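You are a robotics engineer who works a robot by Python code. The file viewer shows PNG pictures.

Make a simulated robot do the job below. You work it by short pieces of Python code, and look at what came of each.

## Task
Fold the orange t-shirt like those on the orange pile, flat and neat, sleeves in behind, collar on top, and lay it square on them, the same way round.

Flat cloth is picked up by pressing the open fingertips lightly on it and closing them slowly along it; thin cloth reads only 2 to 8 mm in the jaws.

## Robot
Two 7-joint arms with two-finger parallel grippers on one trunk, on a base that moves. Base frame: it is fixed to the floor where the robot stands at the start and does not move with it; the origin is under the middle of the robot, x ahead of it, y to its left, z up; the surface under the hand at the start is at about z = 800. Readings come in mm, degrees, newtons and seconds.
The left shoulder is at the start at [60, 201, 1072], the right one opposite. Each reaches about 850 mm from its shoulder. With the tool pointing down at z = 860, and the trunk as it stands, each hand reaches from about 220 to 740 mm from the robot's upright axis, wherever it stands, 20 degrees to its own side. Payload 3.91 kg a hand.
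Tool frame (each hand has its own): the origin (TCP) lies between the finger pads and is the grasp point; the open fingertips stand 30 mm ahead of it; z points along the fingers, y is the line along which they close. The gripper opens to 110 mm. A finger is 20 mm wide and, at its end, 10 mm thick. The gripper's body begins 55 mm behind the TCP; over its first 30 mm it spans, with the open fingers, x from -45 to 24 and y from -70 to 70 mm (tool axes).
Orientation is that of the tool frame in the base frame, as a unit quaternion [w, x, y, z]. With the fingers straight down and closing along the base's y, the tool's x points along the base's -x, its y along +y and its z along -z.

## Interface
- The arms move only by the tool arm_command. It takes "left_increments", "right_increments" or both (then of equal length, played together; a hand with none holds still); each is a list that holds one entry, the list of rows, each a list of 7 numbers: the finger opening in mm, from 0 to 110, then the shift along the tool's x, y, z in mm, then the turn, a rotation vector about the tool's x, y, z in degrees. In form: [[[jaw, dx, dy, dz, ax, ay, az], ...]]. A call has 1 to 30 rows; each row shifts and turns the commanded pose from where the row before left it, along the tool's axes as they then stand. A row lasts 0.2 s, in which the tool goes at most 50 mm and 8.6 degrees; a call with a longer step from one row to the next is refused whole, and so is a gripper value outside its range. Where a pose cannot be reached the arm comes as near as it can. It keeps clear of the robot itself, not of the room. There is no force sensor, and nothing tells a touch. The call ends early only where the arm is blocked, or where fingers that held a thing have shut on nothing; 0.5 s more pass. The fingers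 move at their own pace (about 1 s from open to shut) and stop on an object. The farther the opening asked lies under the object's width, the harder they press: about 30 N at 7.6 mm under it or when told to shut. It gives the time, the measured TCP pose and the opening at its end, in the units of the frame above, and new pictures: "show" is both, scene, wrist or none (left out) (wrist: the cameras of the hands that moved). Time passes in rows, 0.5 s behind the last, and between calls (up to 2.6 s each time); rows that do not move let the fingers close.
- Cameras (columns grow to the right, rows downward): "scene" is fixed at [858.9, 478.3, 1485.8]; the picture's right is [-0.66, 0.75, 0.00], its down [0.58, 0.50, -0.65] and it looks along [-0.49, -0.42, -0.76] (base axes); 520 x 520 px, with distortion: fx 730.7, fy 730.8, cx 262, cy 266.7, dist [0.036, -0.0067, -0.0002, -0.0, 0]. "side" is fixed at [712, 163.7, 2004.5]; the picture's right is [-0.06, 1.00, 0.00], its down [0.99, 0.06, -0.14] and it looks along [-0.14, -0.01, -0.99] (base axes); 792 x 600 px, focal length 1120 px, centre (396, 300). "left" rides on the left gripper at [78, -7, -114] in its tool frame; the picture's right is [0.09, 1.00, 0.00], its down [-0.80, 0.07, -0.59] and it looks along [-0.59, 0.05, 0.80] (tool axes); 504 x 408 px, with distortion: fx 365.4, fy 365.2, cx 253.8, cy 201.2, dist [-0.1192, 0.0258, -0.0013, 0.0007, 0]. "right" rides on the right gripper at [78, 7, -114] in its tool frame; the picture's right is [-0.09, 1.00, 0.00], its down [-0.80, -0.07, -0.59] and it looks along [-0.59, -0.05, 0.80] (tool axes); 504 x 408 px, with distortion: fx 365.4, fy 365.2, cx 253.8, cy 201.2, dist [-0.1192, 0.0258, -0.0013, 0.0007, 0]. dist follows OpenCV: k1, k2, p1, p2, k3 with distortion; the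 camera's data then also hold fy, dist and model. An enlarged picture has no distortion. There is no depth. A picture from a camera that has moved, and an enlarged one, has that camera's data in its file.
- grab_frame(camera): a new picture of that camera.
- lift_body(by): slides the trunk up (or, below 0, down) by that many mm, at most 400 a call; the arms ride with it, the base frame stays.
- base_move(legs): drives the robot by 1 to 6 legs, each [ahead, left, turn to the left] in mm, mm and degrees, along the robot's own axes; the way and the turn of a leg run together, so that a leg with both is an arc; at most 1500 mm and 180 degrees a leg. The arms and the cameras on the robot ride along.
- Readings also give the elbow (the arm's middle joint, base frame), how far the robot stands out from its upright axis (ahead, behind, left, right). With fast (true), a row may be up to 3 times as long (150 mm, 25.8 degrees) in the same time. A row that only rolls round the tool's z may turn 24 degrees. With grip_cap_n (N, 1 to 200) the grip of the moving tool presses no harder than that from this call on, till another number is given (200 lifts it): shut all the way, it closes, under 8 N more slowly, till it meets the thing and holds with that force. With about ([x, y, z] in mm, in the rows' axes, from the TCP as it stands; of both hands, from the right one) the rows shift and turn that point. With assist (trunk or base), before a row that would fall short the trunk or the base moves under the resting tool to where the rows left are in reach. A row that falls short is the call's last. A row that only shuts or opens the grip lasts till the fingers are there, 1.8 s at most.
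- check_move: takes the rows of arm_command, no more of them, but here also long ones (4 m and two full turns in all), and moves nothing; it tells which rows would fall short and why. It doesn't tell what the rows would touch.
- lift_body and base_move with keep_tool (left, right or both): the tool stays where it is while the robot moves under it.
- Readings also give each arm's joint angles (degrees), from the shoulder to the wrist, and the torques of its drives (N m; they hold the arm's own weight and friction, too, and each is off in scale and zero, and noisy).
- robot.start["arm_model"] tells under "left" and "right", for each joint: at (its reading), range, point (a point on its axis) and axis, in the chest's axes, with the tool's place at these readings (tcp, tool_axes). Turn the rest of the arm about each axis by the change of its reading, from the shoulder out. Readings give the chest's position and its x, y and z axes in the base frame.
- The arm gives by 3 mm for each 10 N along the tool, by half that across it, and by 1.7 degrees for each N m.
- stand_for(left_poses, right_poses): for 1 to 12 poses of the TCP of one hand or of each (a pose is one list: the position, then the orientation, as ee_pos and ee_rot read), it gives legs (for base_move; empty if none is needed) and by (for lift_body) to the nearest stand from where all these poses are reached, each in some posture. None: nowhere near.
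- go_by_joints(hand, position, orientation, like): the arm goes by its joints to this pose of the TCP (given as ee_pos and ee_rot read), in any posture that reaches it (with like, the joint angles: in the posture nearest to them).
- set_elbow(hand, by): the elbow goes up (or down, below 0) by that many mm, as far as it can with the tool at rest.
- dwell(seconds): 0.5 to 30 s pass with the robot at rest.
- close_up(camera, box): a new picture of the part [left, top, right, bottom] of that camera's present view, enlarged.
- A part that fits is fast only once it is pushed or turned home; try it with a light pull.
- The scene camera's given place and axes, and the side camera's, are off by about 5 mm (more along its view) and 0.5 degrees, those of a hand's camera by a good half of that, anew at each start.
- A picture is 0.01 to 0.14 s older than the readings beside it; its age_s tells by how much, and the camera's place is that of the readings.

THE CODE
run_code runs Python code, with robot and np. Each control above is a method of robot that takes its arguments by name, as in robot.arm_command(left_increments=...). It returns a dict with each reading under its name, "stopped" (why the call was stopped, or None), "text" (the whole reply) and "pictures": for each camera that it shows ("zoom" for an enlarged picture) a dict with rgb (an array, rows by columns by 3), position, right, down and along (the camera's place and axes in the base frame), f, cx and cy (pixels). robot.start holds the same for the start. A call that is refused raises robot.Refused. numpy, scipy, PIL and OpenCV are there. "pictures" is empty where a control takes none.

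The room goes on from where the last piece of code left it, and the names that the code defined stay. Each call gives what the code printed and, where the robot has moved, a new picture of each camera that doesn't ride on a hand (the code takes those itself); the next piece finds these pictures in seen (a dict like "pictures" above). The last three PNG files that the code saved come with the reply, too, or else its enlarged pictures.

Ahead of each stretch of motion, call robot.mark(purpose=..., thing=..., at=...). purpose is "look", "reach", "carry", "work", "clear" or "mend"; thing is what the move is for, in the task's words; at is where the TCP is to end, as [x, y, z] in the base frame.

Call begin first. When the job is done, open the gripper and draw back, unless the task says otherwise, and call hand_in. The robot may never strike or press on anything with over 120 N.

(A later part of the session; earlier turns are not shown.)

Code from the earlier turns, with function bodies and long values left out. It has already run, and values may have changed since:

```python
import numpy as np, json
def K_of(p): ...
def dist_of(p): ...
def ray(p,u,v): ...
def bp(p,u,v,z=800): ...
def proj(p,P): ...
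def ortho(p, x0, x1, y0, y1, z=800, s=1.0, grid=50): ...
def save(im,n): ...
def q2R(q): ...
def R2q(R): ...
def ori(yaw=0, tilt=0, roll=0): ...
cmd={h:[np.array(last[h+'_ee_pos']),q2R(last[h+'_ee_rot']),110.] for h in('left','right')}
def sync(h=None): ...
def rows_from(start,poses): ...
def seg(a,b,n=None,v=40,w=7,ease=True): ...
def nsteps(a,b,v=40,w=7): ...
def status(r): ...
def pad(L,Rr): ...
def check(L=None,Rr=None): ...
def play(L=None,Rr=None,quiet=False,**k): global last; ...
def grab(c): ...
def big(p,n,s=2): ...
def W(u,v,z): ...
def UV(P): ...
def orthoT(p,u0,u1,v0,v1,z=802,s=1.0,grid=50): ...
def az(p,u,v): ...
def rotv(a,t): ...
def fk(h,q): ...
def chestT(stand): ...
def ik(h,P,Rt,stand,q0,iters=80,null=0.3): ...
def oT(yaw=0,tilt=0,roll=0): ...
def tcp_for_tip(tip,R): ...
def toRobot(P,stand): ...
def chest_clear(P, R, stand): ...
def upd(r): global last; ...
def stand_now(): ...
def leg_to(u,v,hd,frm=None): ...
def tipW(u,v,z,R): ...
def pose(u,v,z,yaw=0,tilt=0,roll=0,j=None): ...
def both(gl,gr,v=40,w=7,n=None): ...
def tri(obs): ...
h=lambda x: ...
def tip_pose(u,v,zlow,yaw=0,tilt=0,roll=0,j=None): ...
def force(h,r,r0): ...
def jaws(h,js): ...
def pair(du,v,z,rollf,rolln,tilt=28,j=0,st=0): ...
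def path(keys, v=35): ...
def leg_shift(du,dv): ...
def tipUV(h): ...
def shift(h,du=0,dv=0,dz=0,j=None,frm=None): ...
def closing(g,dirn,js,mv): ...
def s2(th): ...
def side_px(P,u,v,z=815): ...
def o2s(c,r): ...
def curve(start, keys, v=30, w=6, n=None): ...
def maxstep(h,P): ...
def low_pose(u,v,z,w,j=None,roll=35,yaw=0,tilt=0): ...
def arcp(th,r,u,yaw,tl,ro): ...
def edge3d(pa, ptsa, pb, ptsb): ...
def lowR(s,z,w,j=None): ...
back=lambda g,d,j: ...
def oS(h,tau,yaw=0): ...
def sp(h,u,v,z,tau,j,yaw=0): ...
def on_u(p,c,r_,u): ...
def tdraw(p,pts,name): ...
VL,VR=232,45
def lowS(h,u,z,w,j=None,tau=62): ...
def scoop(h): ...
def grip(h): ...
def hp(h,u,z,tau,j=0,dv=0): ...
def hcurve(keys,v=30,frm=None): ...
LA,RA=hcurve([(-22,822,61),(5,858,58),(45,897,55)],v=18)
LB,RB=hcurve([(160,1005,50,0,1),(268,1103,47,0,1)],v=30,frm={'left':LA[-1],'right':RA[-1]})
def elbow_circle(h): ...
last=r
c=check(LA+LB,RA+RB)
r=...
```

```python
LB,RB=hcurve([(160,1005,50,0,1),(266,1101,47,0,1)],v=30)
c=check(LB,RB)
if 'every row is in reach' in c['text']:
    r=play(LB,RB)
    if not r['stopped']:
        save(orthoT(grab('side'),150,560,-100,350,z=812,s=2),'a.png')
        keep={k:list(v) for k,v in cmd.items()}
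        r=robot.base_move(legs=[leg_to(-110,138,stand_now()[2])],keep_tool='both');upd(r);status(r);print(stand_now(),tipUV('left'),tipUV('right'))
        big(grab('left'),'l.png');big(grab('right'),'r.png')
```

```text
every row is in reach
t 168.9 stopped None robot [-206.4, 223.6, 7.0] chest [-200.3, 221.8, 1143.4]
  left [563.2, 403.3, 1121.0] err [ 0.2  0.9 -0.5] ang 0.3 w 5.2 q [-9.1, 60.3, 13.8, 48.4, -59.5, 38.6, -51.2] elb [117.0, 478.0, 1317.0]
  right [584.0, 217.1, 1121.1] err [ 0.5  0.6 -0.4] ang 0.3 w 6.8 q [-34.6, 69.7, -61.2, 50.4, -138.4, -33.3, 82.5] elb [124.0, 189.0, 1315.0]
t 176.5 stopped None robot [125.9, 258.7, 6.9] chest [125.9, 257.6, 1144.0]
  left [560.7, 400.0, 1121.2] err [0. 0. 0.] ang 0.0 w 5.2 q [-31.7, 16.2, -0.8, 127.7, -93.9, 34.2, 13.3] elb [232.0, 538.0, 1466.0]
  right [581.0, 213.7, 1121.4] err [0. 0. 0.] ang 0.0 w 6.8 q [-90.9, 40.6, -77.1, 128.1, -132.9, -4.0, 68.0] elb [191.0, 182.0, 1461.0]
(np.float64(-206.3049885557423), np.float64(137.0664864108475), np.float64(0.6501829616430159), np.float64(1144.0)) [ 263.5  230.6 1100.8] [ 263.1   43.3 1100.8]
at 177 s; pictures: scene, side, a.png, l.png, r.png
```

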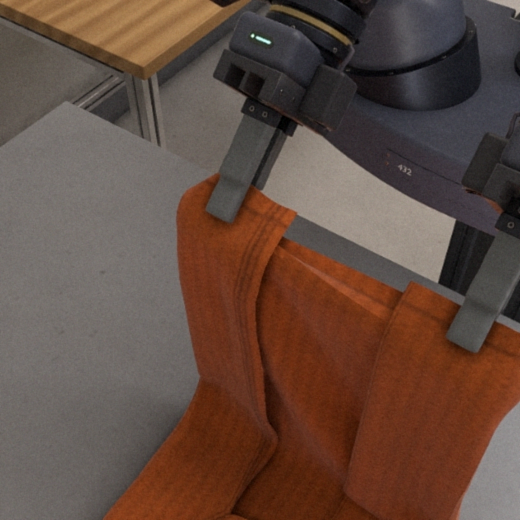

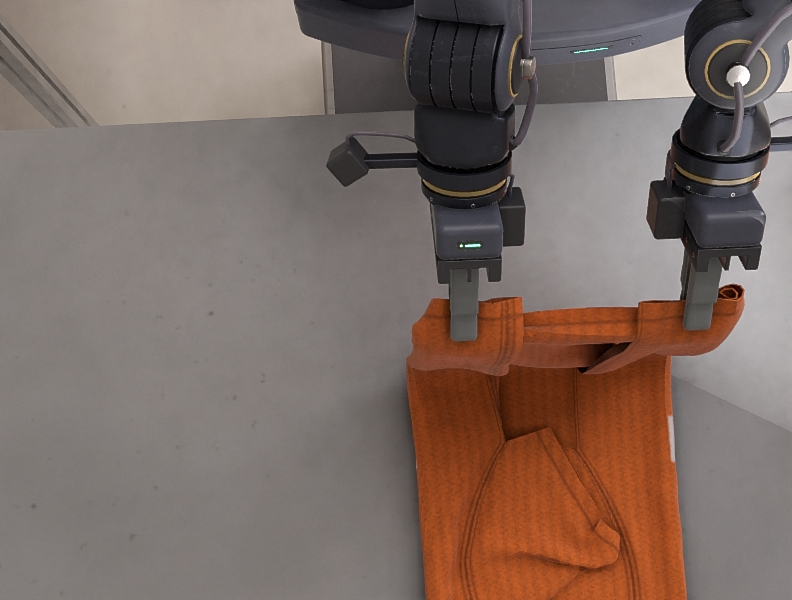

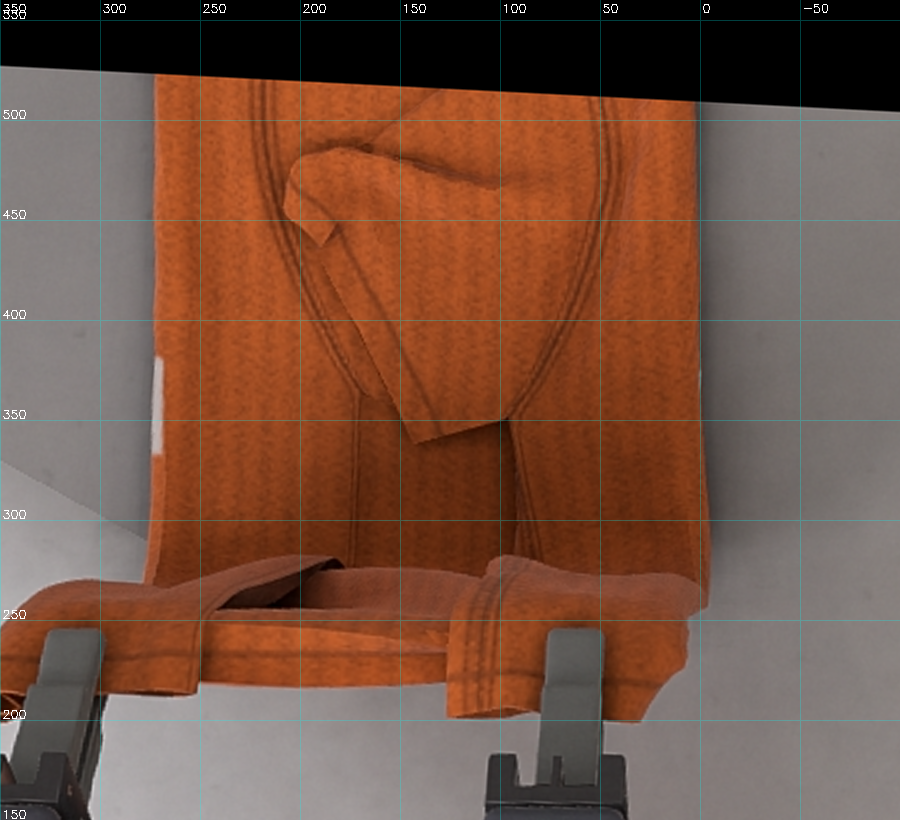

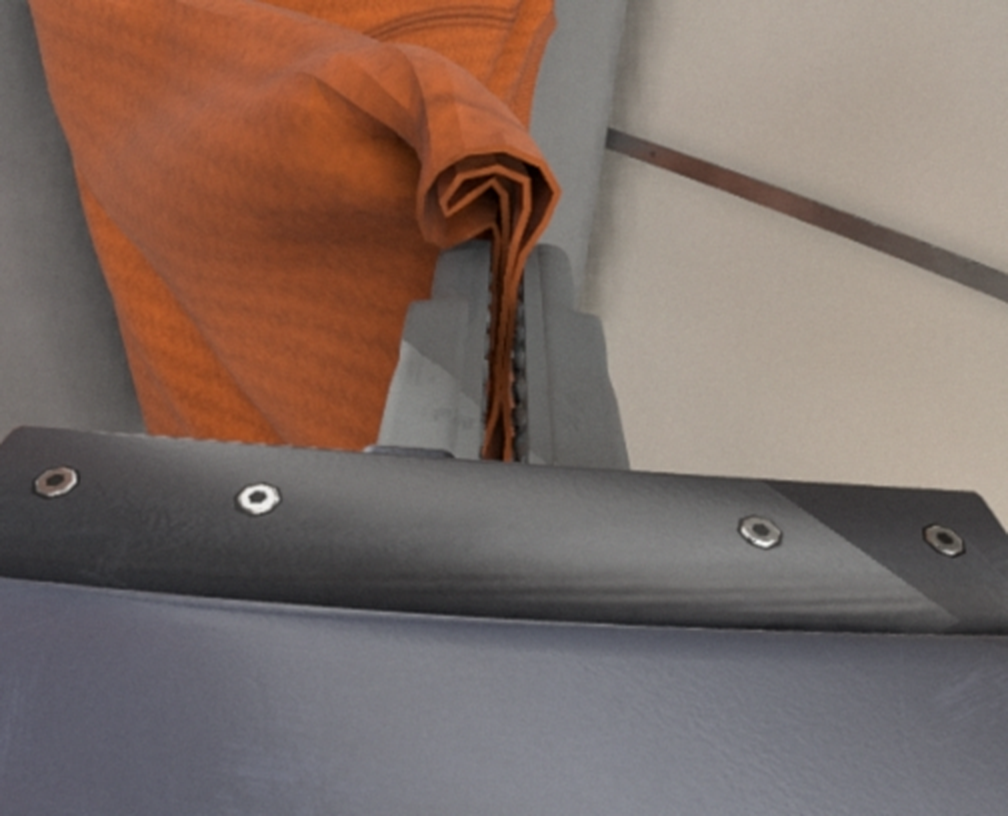

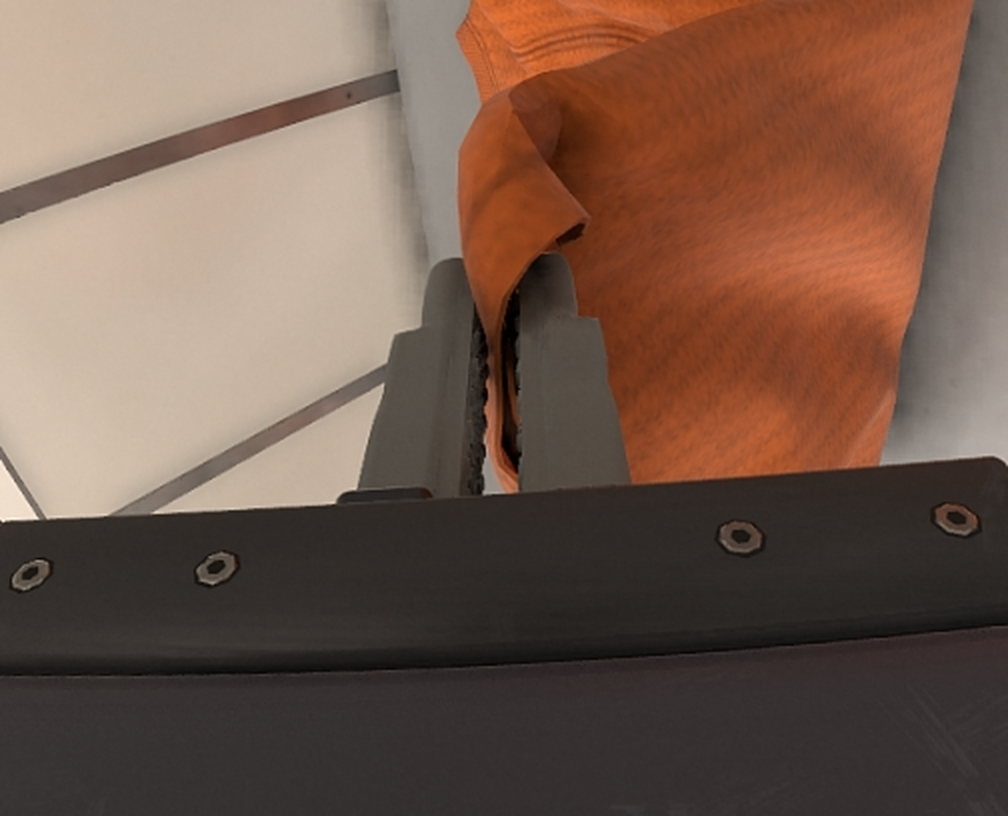

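```python
print(last['stopped'],'|',last['text'][-260:])
L,Rr=hcurve([(305,1074,42,0,1),(358,1028,36,0,1)],v=22)
c=check(L,Rr)
if 'every row is in reach' in c['text']:
    r=play(L,Rr)
    save(orthoT(grab('side'),150,560,-100,350,z=812,s=2),'a.png');big(grab('left'),'l.png');big(grab('right'),'r.png')
```

```text
None | vel left (down, up): [-588.0, 2.0]
robot x, y, heading: [125.9, 258.7, 6.9]
stands out: [480.0, 290.0, 340.0, 290.0]
chest position: [125.9, 257.6, 1144.0]
chest axes: [[0.9926, 0.121, -0.001], [-0.121, 0.9926, -0.0004], [0.0009, 0.0005, 1.0]]
cut short: leg 1
every row is in reach
t 179.1 stopped None robot [125.8, 258.7, 6.9] chest [127.1, 257.6, 1144.4]
  left [658.6, 412.6, 1052.3] err [-0.1 -0.3  0. ] ang 0.3 w 5.2 q [-20.5, 35.1, -1.2, 106.6, -76.3, 27.3, -10.6] elb [337.0, 517.0, 1428.0]
  right [678.9, 226.8, 1052.3] err [-0.4 -0.3  0. ] ang 0.3 w 6.8 q [-60.1, 50.6, -58.3, 107.4, -130.1, -14.0, 63.2] elb [321.0, 218.0, 1424.0]
at 180 s; pictures: scene, side, a.png, l.png, r.png
```

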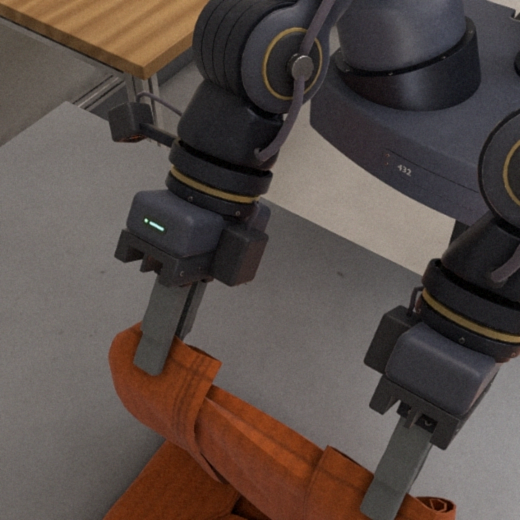

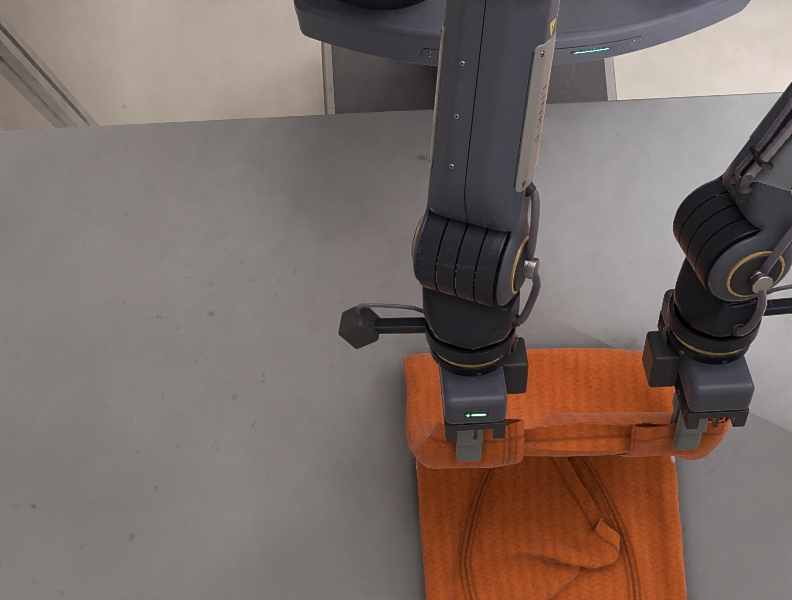

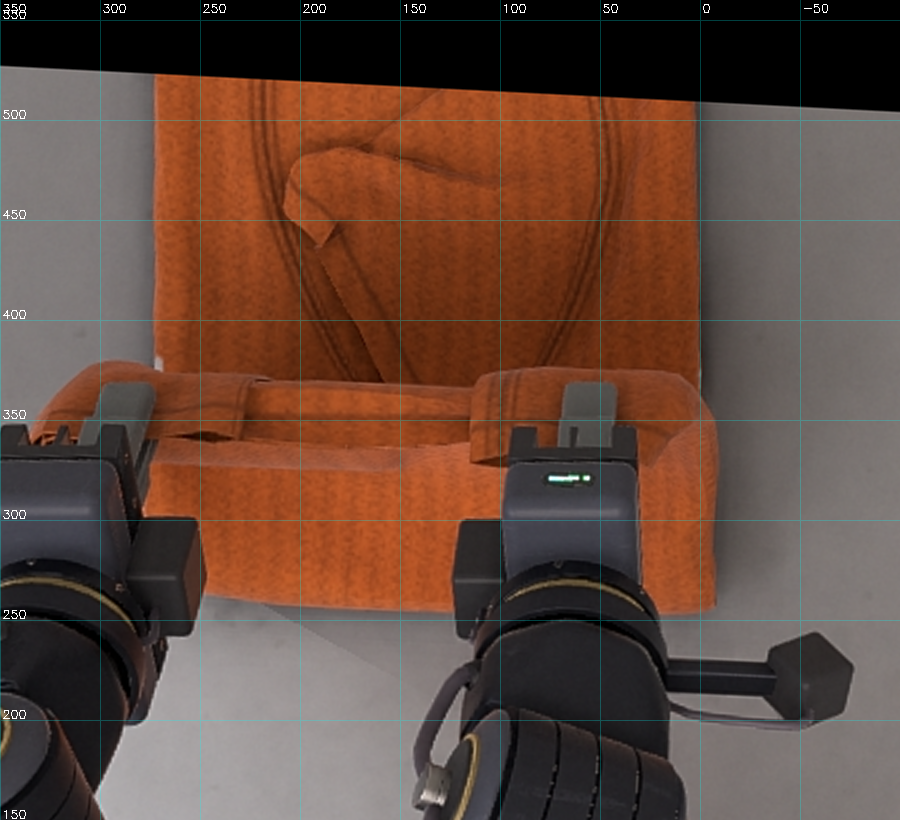

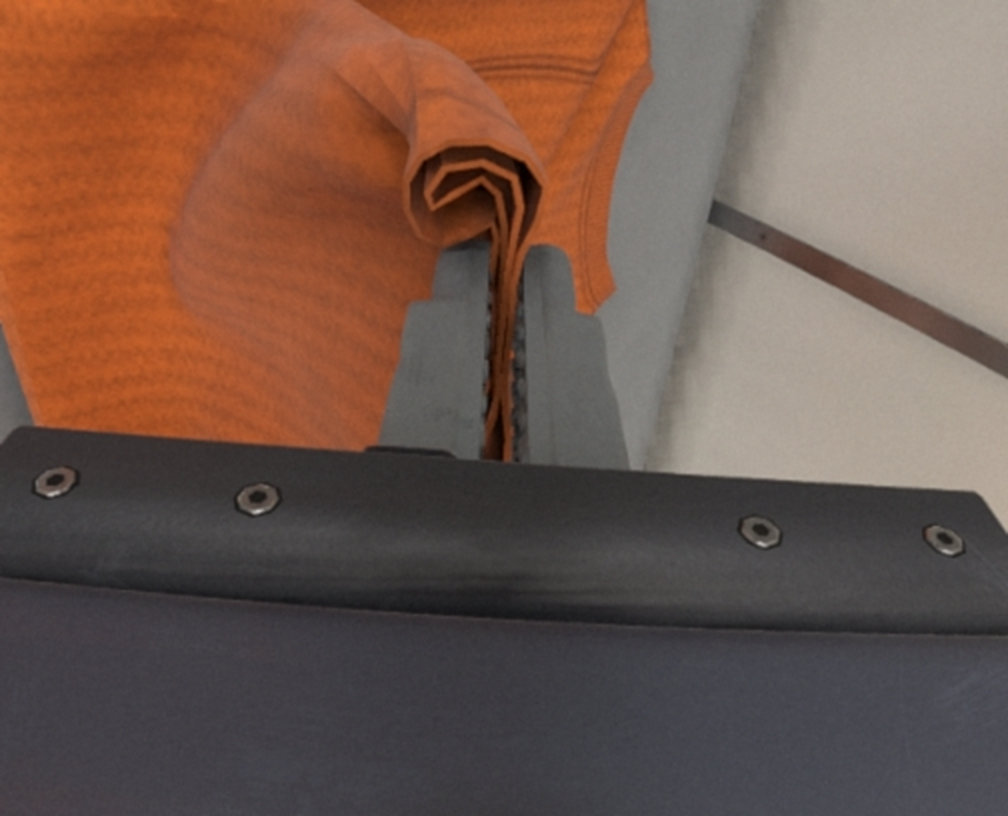

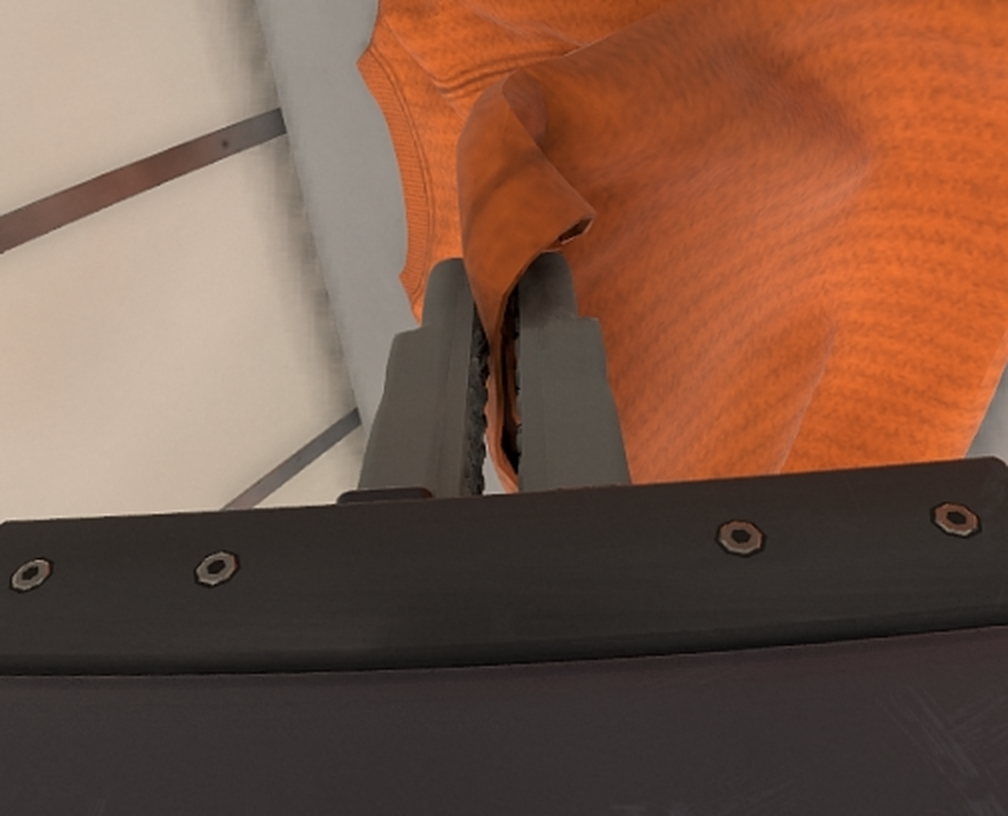

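```python
r=robot.base_move(legs=[leg_shift(56,0)]);upd(r);print(r['stopped'],stand_now(),tipUV('left'),tipUV('right'))
L,Rr=hcurve([(455,985,26,0,1),(492,938,20,0,1)],v=20)
c=check(L,Rr)
save(orthoT(grab('side'),150,560,-100,350,z=815,s=2),'a.png')
```

```text
None (np.float64(-148.19563946388666), np.float64(136.68760896251615), np.float64(0.7539474452441706), np.float64(1144.3)) [ 415.   233.5 1027.9] [ 415.2   46.7 1028.1]
every row is in reach
at 182 s; pictures: scene, side, a.png
```

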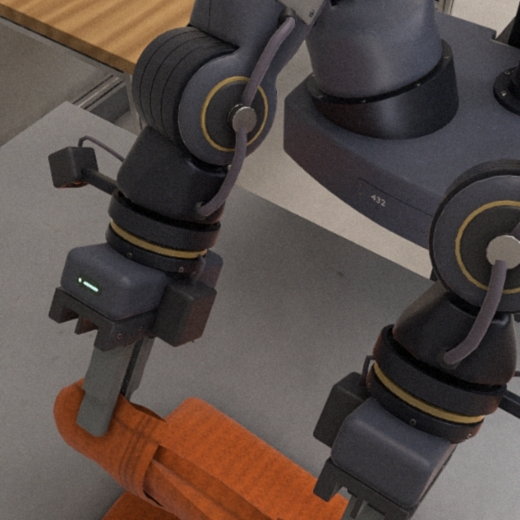

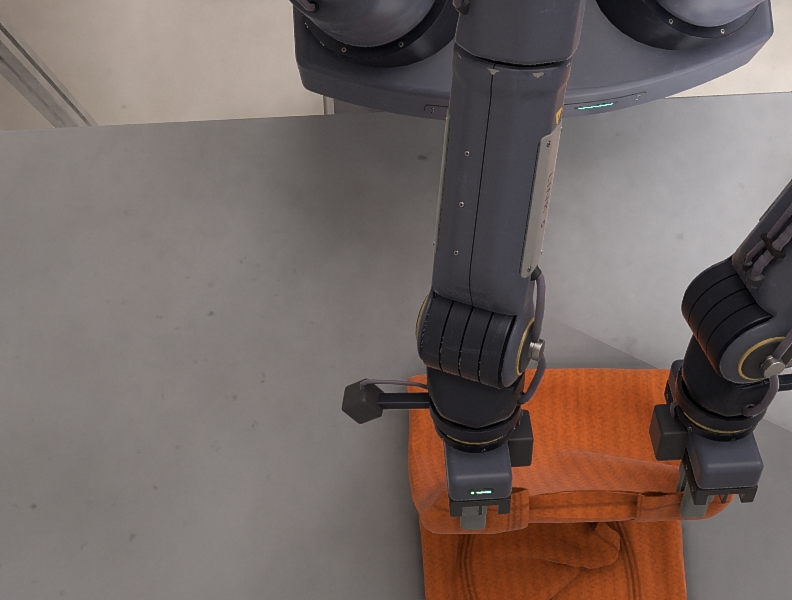

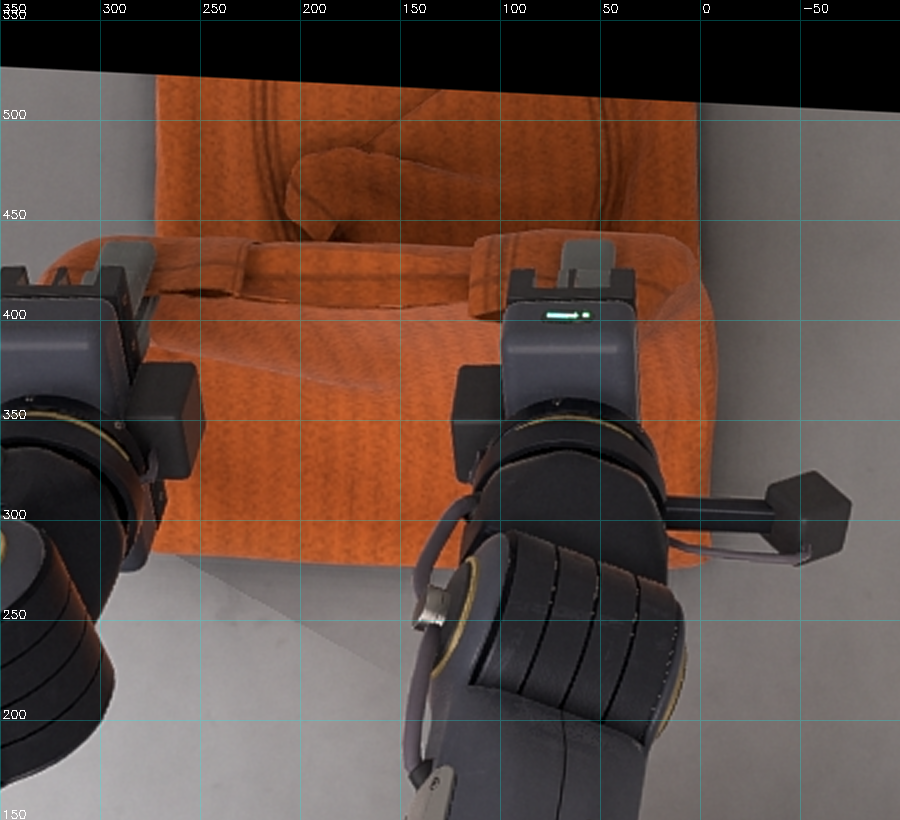

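```python
L,Rr=hcurve([(447,985,29,0,1.5),(487,938,22,0,1.5),(532,880,15,0,1.5),(552,846,12,0,1.5),(558,830,10,0,1.5)],v=20)
c=check(L,Rr)
if 'every row is in reach' in c['text']:
    r=play(L,Rr)
    save(orthoT(grab('side'),150,560,-100,350,z=815,s=2),'a.png');big(grab('left'),'l.png');big(grab('right'),'r.png')
```

```text
every row is in reach
t 186.5 stopped None robot [181.3, 262.8, 7.1] chest [185.3, 263.7, 1144.3]
  left [870.1, 436.9, 859.5] err [ 0.3  0.2 -0. ] ang 0.3 w 5.2 q [-2.3, 84.9, 17.7, 34.6, -45.2, 59.0, -66.5] elb [551.0, 509.0, 1178.0]
  right [890.3, 251.4, 859.1] err [-0.   0.5 -0.4] ang 0.3 w 6.9 q [-22.0, 91.7, -59.8, 37.0, -134.3, -58.0, 86.5] elb [562.0, 230.0, 1179.0]
at 187 s; pictures: scene, side, a.png, l.png, r.png
```

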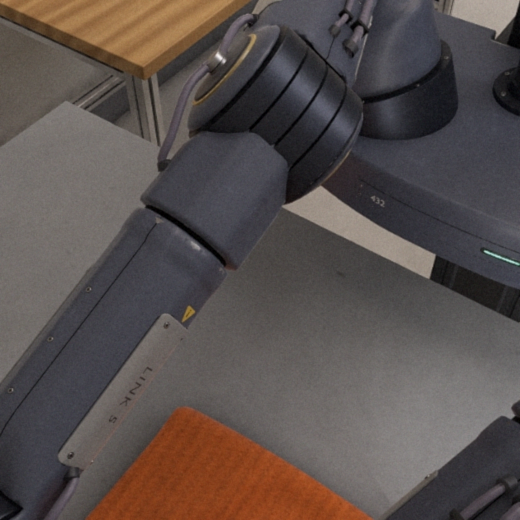

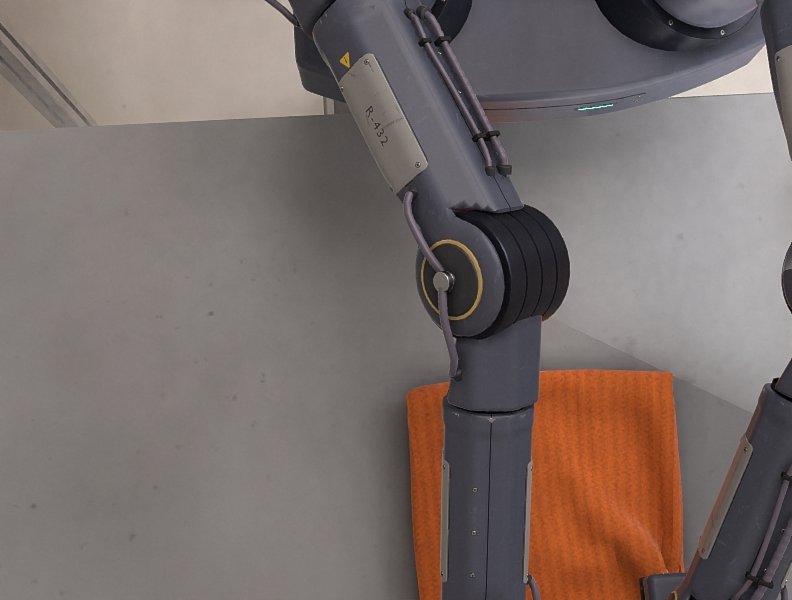

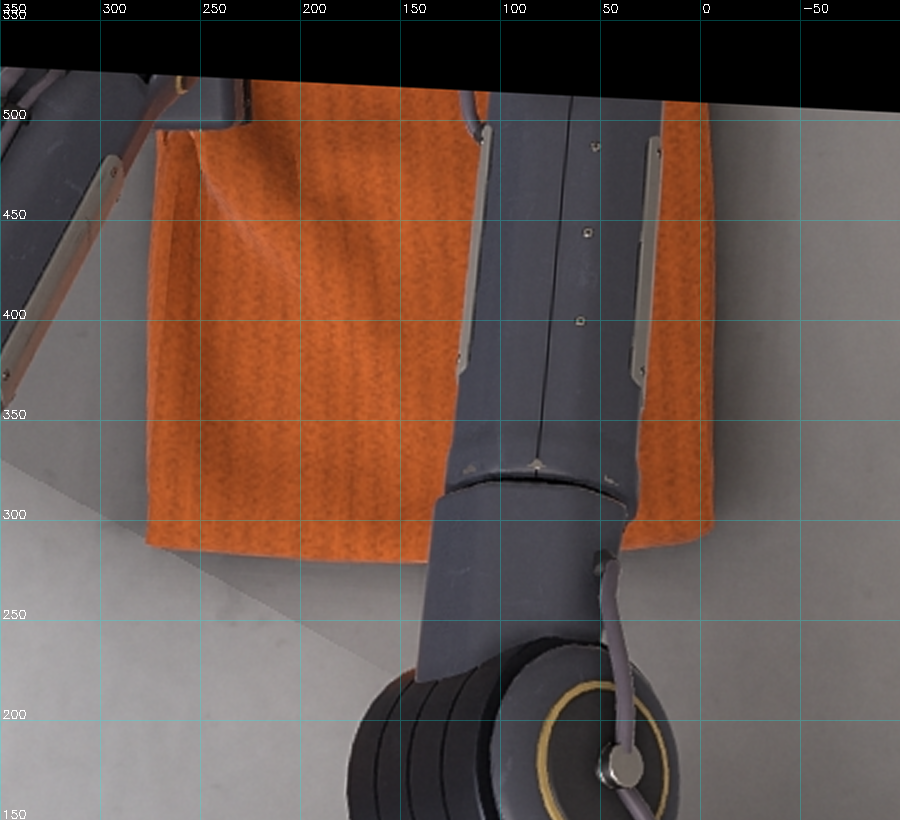

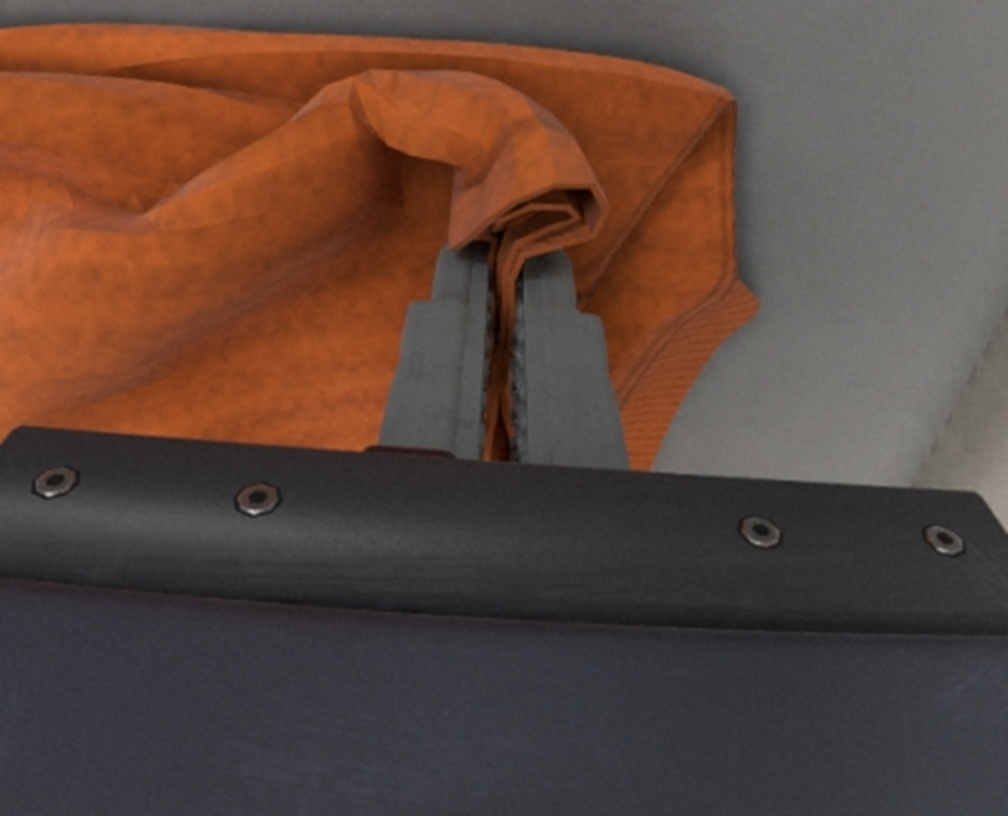

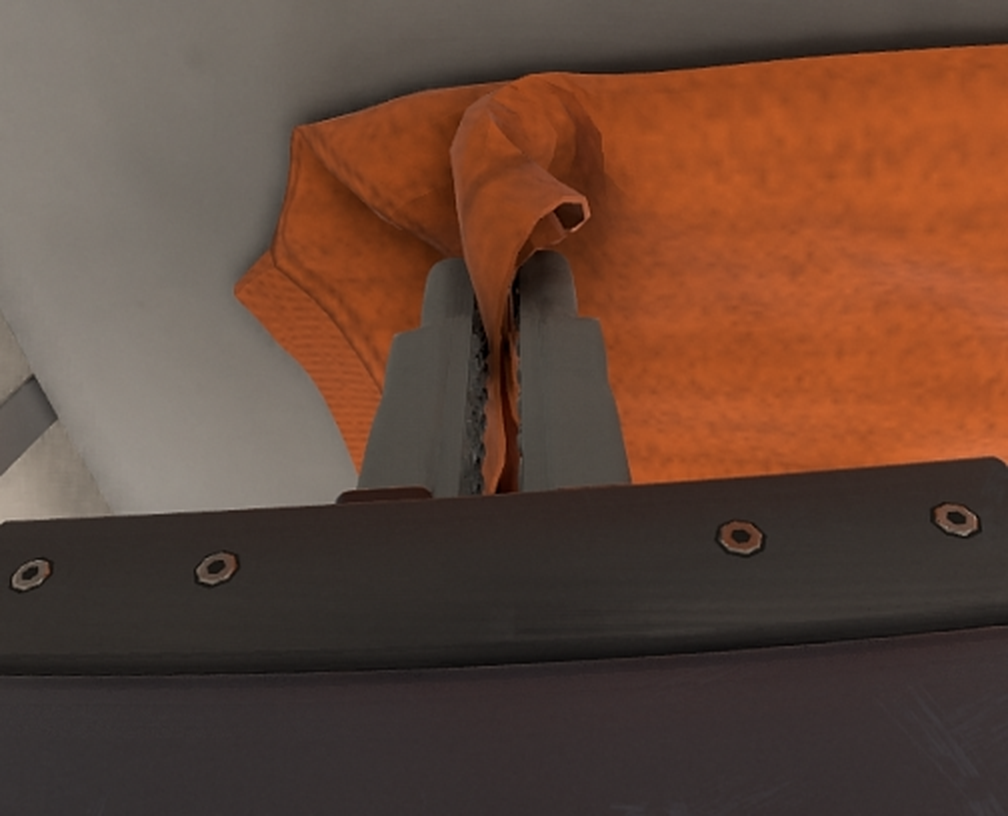

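```python
def rear(h,u,z,w,j,tau,dv=1.5):
    t=np.radians(tau);return hp(h,u+w/2*np.cos(t),z+w/2*np.sin(t),tau,j,dv)
out={}
for hh,du in(('left',4),('right',0)):
    P=[rear(hh,555.5+du*.5,829.5,5,0,10),rear(hh,555.5+du,829.5,5,16,10),rear(hh,555.5+du,829.5,14,30,11.5),rear(hh,555.5+du,829.5,28,44,13.5),rear(hh,556+du,829.5,42,44,15.5),
       rear(hh,563+du,828.5,44,44,18),rear(hh,573+du,827.5,44,44,21),rear(hh,583+du,827.5,44,44,24),rear(hh,591+du,830,44,44,26),rear(hh,593+du,842,44,44,27)]
    P+=curve(P[-1],[hp(hh,590,890,24,50,1.5),hp(hh,470,975,10,60,1.5)],n=9)
    out[hh]=P
L,Rr=out['left'],out['right'];c=check(L,Rr)
if 'every row is in reach' in c['text']:
    robot.mark(purpose='clear',thing='orange t-shirt',at=L[-1][0].round().tolist())
    r=play(L,Rr)
    PL21=grab('left');PR21=grab('right');big(PL21,'l.png');big(PR21,'r.png')
```

```text
every row is in reach
t 190.9 stopped None robot [181.4, 262.7, 7.1] chest [185.0, 263.8, 1143.6]
  left [782.3, 426.9, 1004.1] err [-0.1 -0.2 -0.4] ang 0.2 w 59.5 q [-4.1, 55.5, 17.8, 70.0, -43.7, 58.3, -54.3] elb [486.0, 551.0, 1331.0]
  right [803.3, 241.6, 1004.2] err [ 0.4  0.4 -0.3] ang 0.2 w 60.3 q [-42.4, 69.0, -61.2, 71.1, -139.4, -56.7, 78.9] elb [478.0, 256.0, 1330.0]
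at 191 s; pictures: scene, side, l.png, r.png
```

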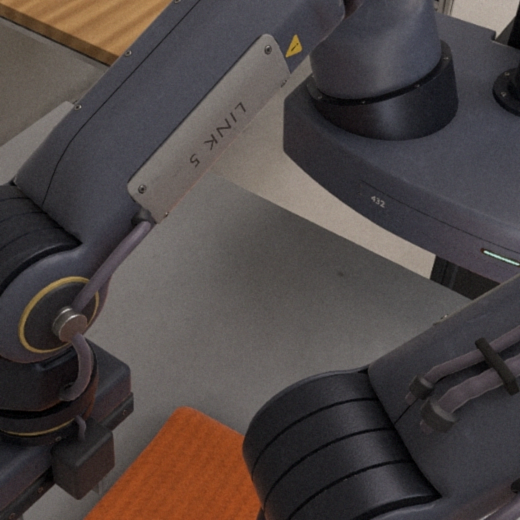

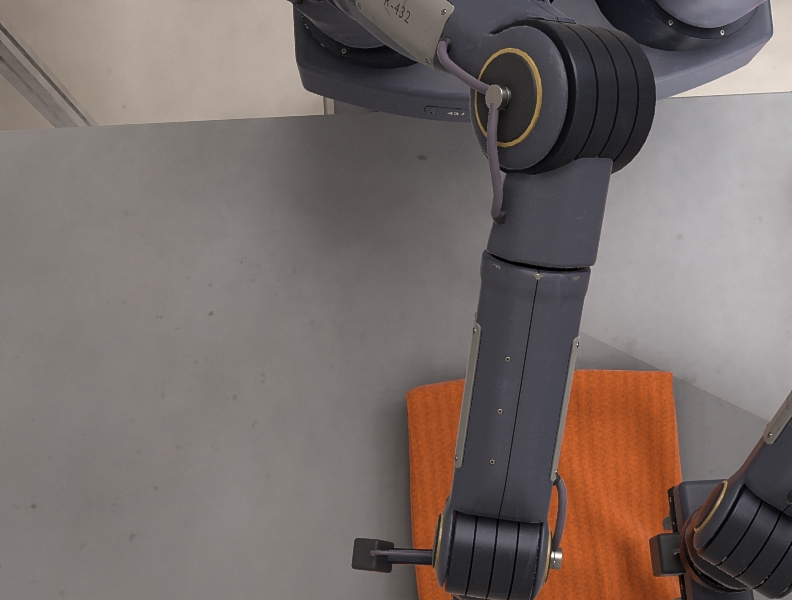

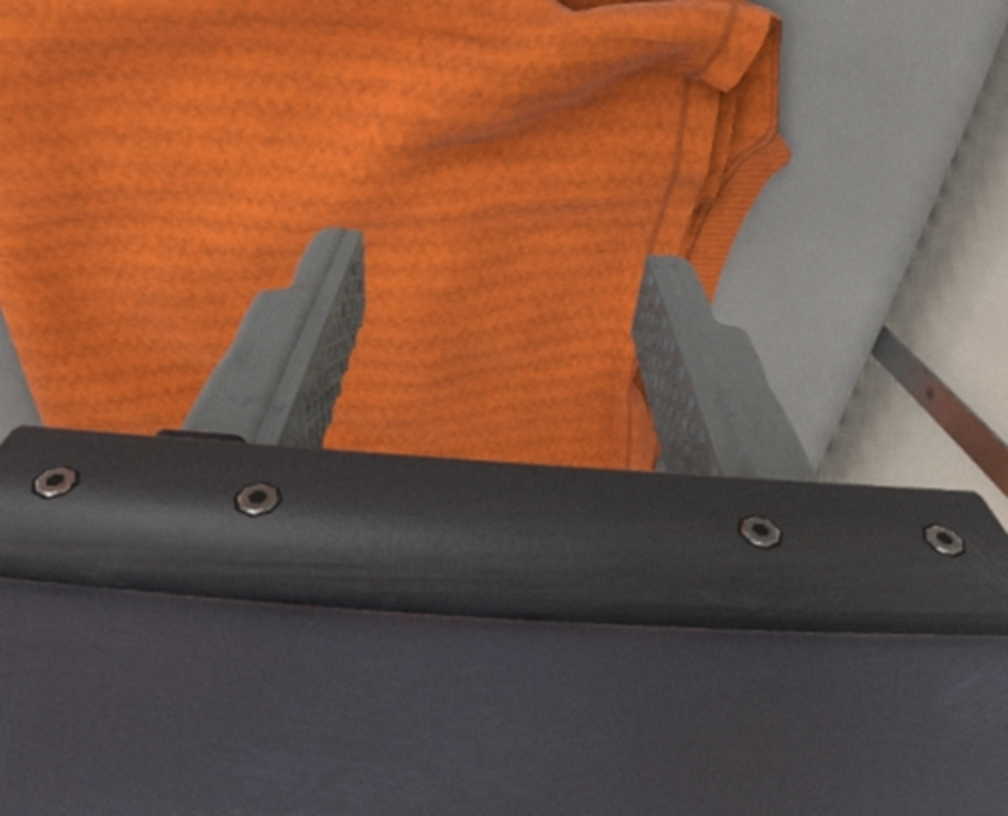

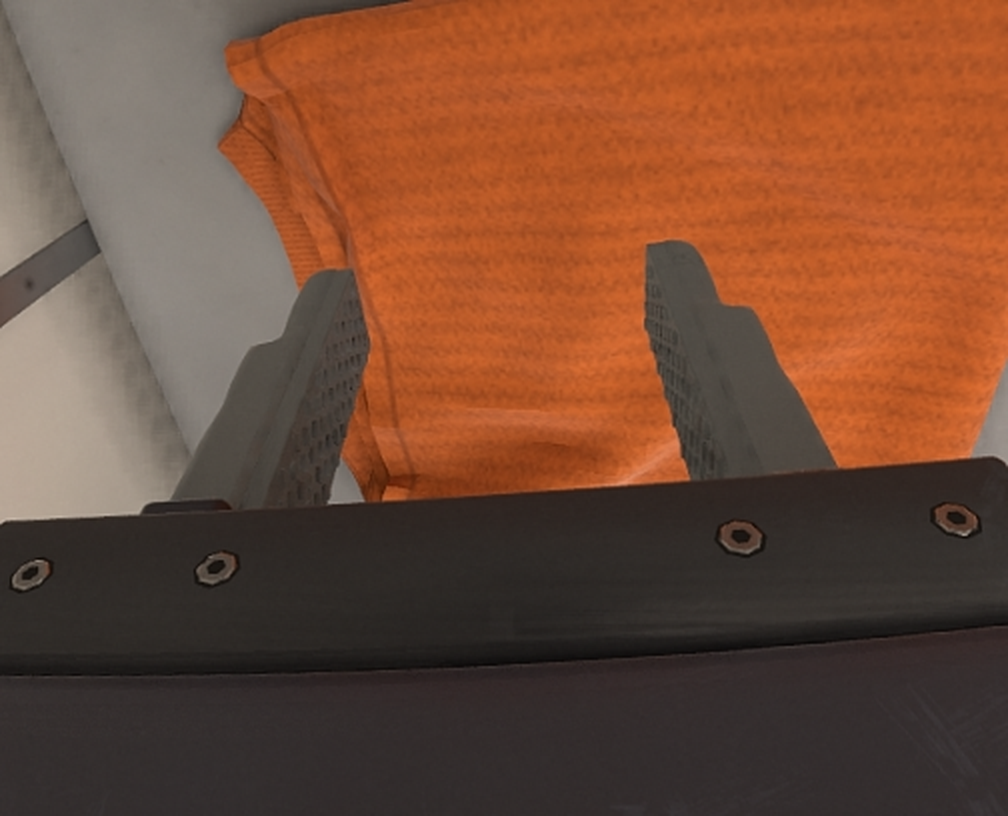

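```python
save(orthoT(PL21,250,680,-40,320,z=820,s=2.3,grid=20),'a.png');save(orthoT(PR21,250,680,-40,320,z=820,s=2.3,grid=20),'b.png')
z=robot.close_up(camera='left',box=[190,0,410,130]);ZL10=z['pictures']['zoom'];big(ZL10,'c.png')
```

```text
at 191 s; pictures: a.png, b.png, c.png
```

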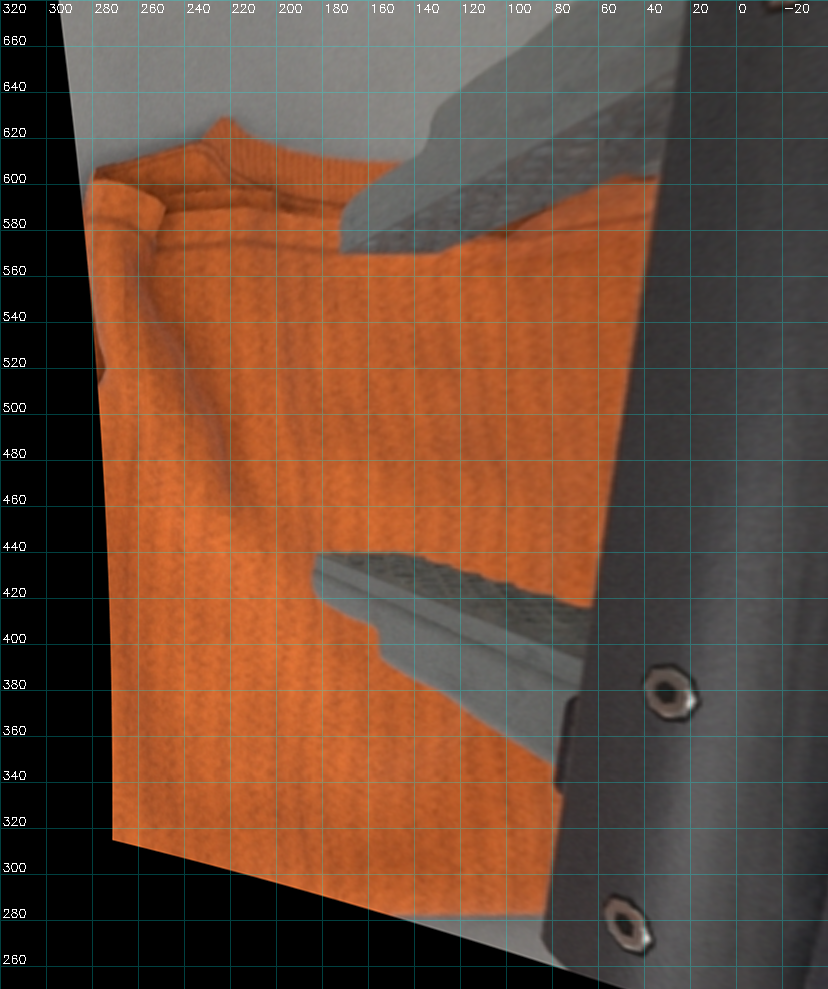

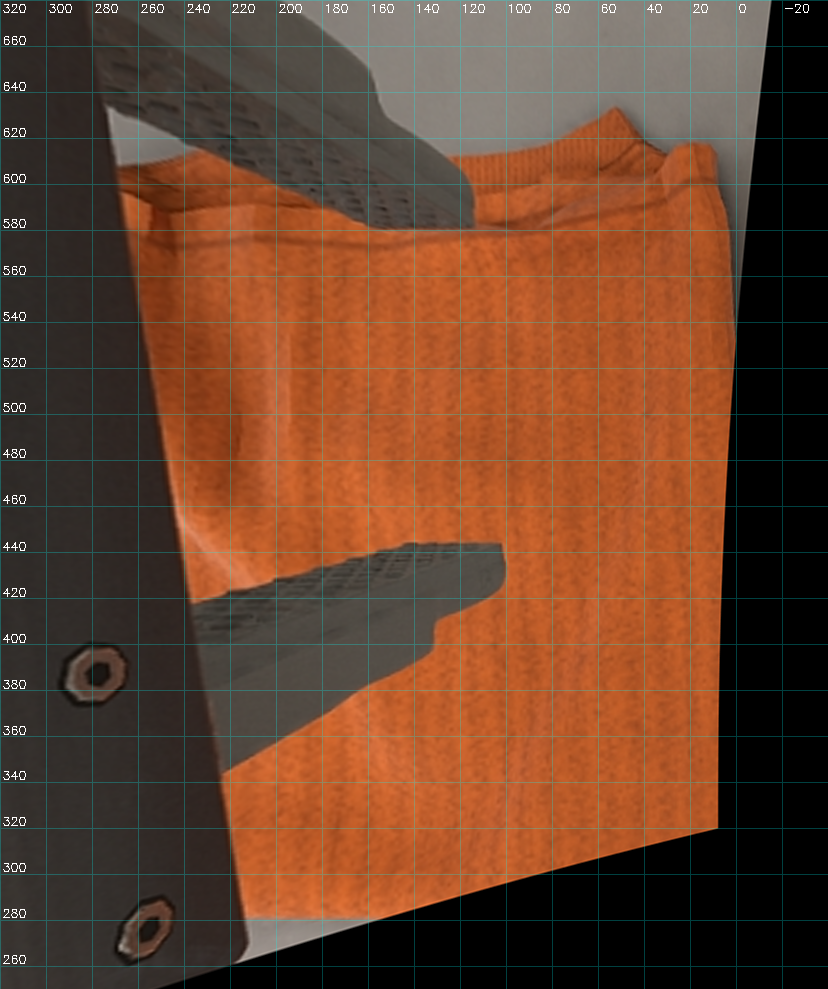

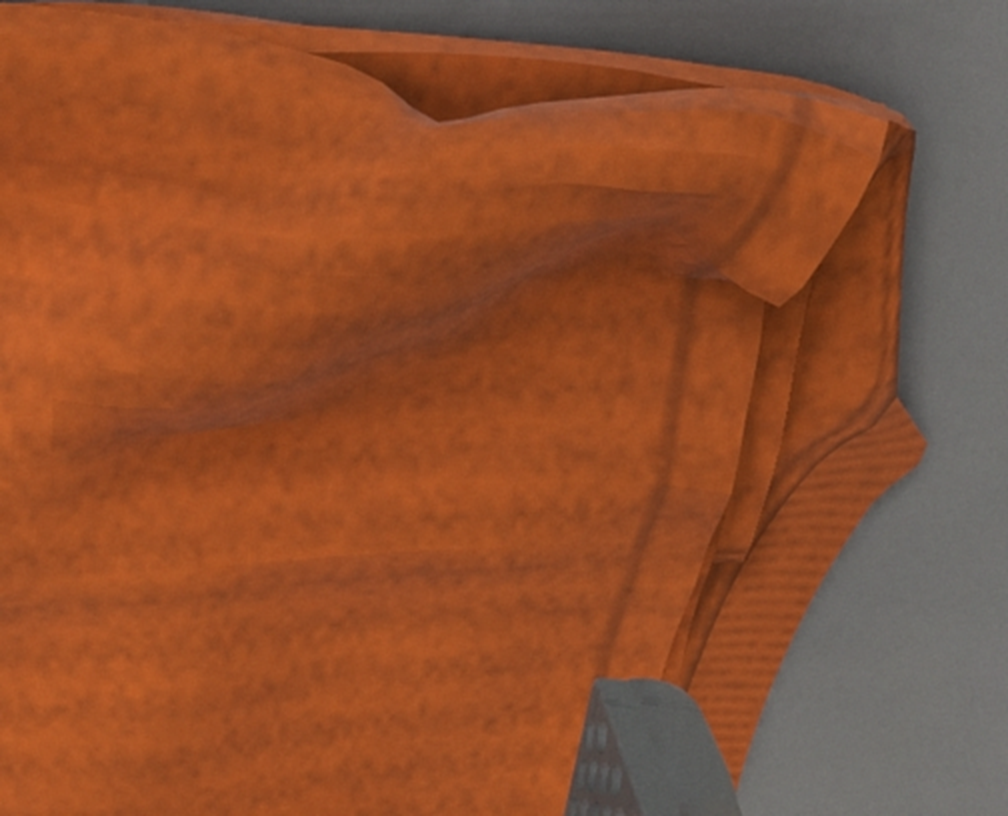

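```python
VL,VR=233,46
L,Rr=hcurve([(350,870,2),(336,830,0),(336,816,0),(336,809.5,0)],v=[34,22,8,4])
c=check(L,Rr)
if 'every row is in reach' in c['text']:
    robot.mark(purpose='reach',thing='folded orange t-shirt',at=L[-1][0].round().tolist())
    r0=dict(last);r=play(L,Rr)
    big(grab('left'),'l.png');big(grab('right'),'r.png')
```

```text
every row is in reach
t 193.6 stopped None robot [181.3, 262.8, 7.1] chest [184.1, 263.8, 1143.7]
  left [654.2, 412.3, 840.9] err [-0.2 -0.2  1.4] ang 0.2 w 0.0 q [-2.3, 63.4, 10.2, 92.5, -50.9, 38.9, -39.2] elb [511.0, 547.0, 1290.0]
  right [675.0, 226.4, 840.2] err [ 0.1 -0.2  0.7] ang 0.1 w 0.0 q [-41.4, 76.3, -48.0, 93.5, -130.0, -37.5, 68.0] elb [489.0, 276.0, 1293.0]
at 194 s; pictures: scene, side, l.png, r.png
```

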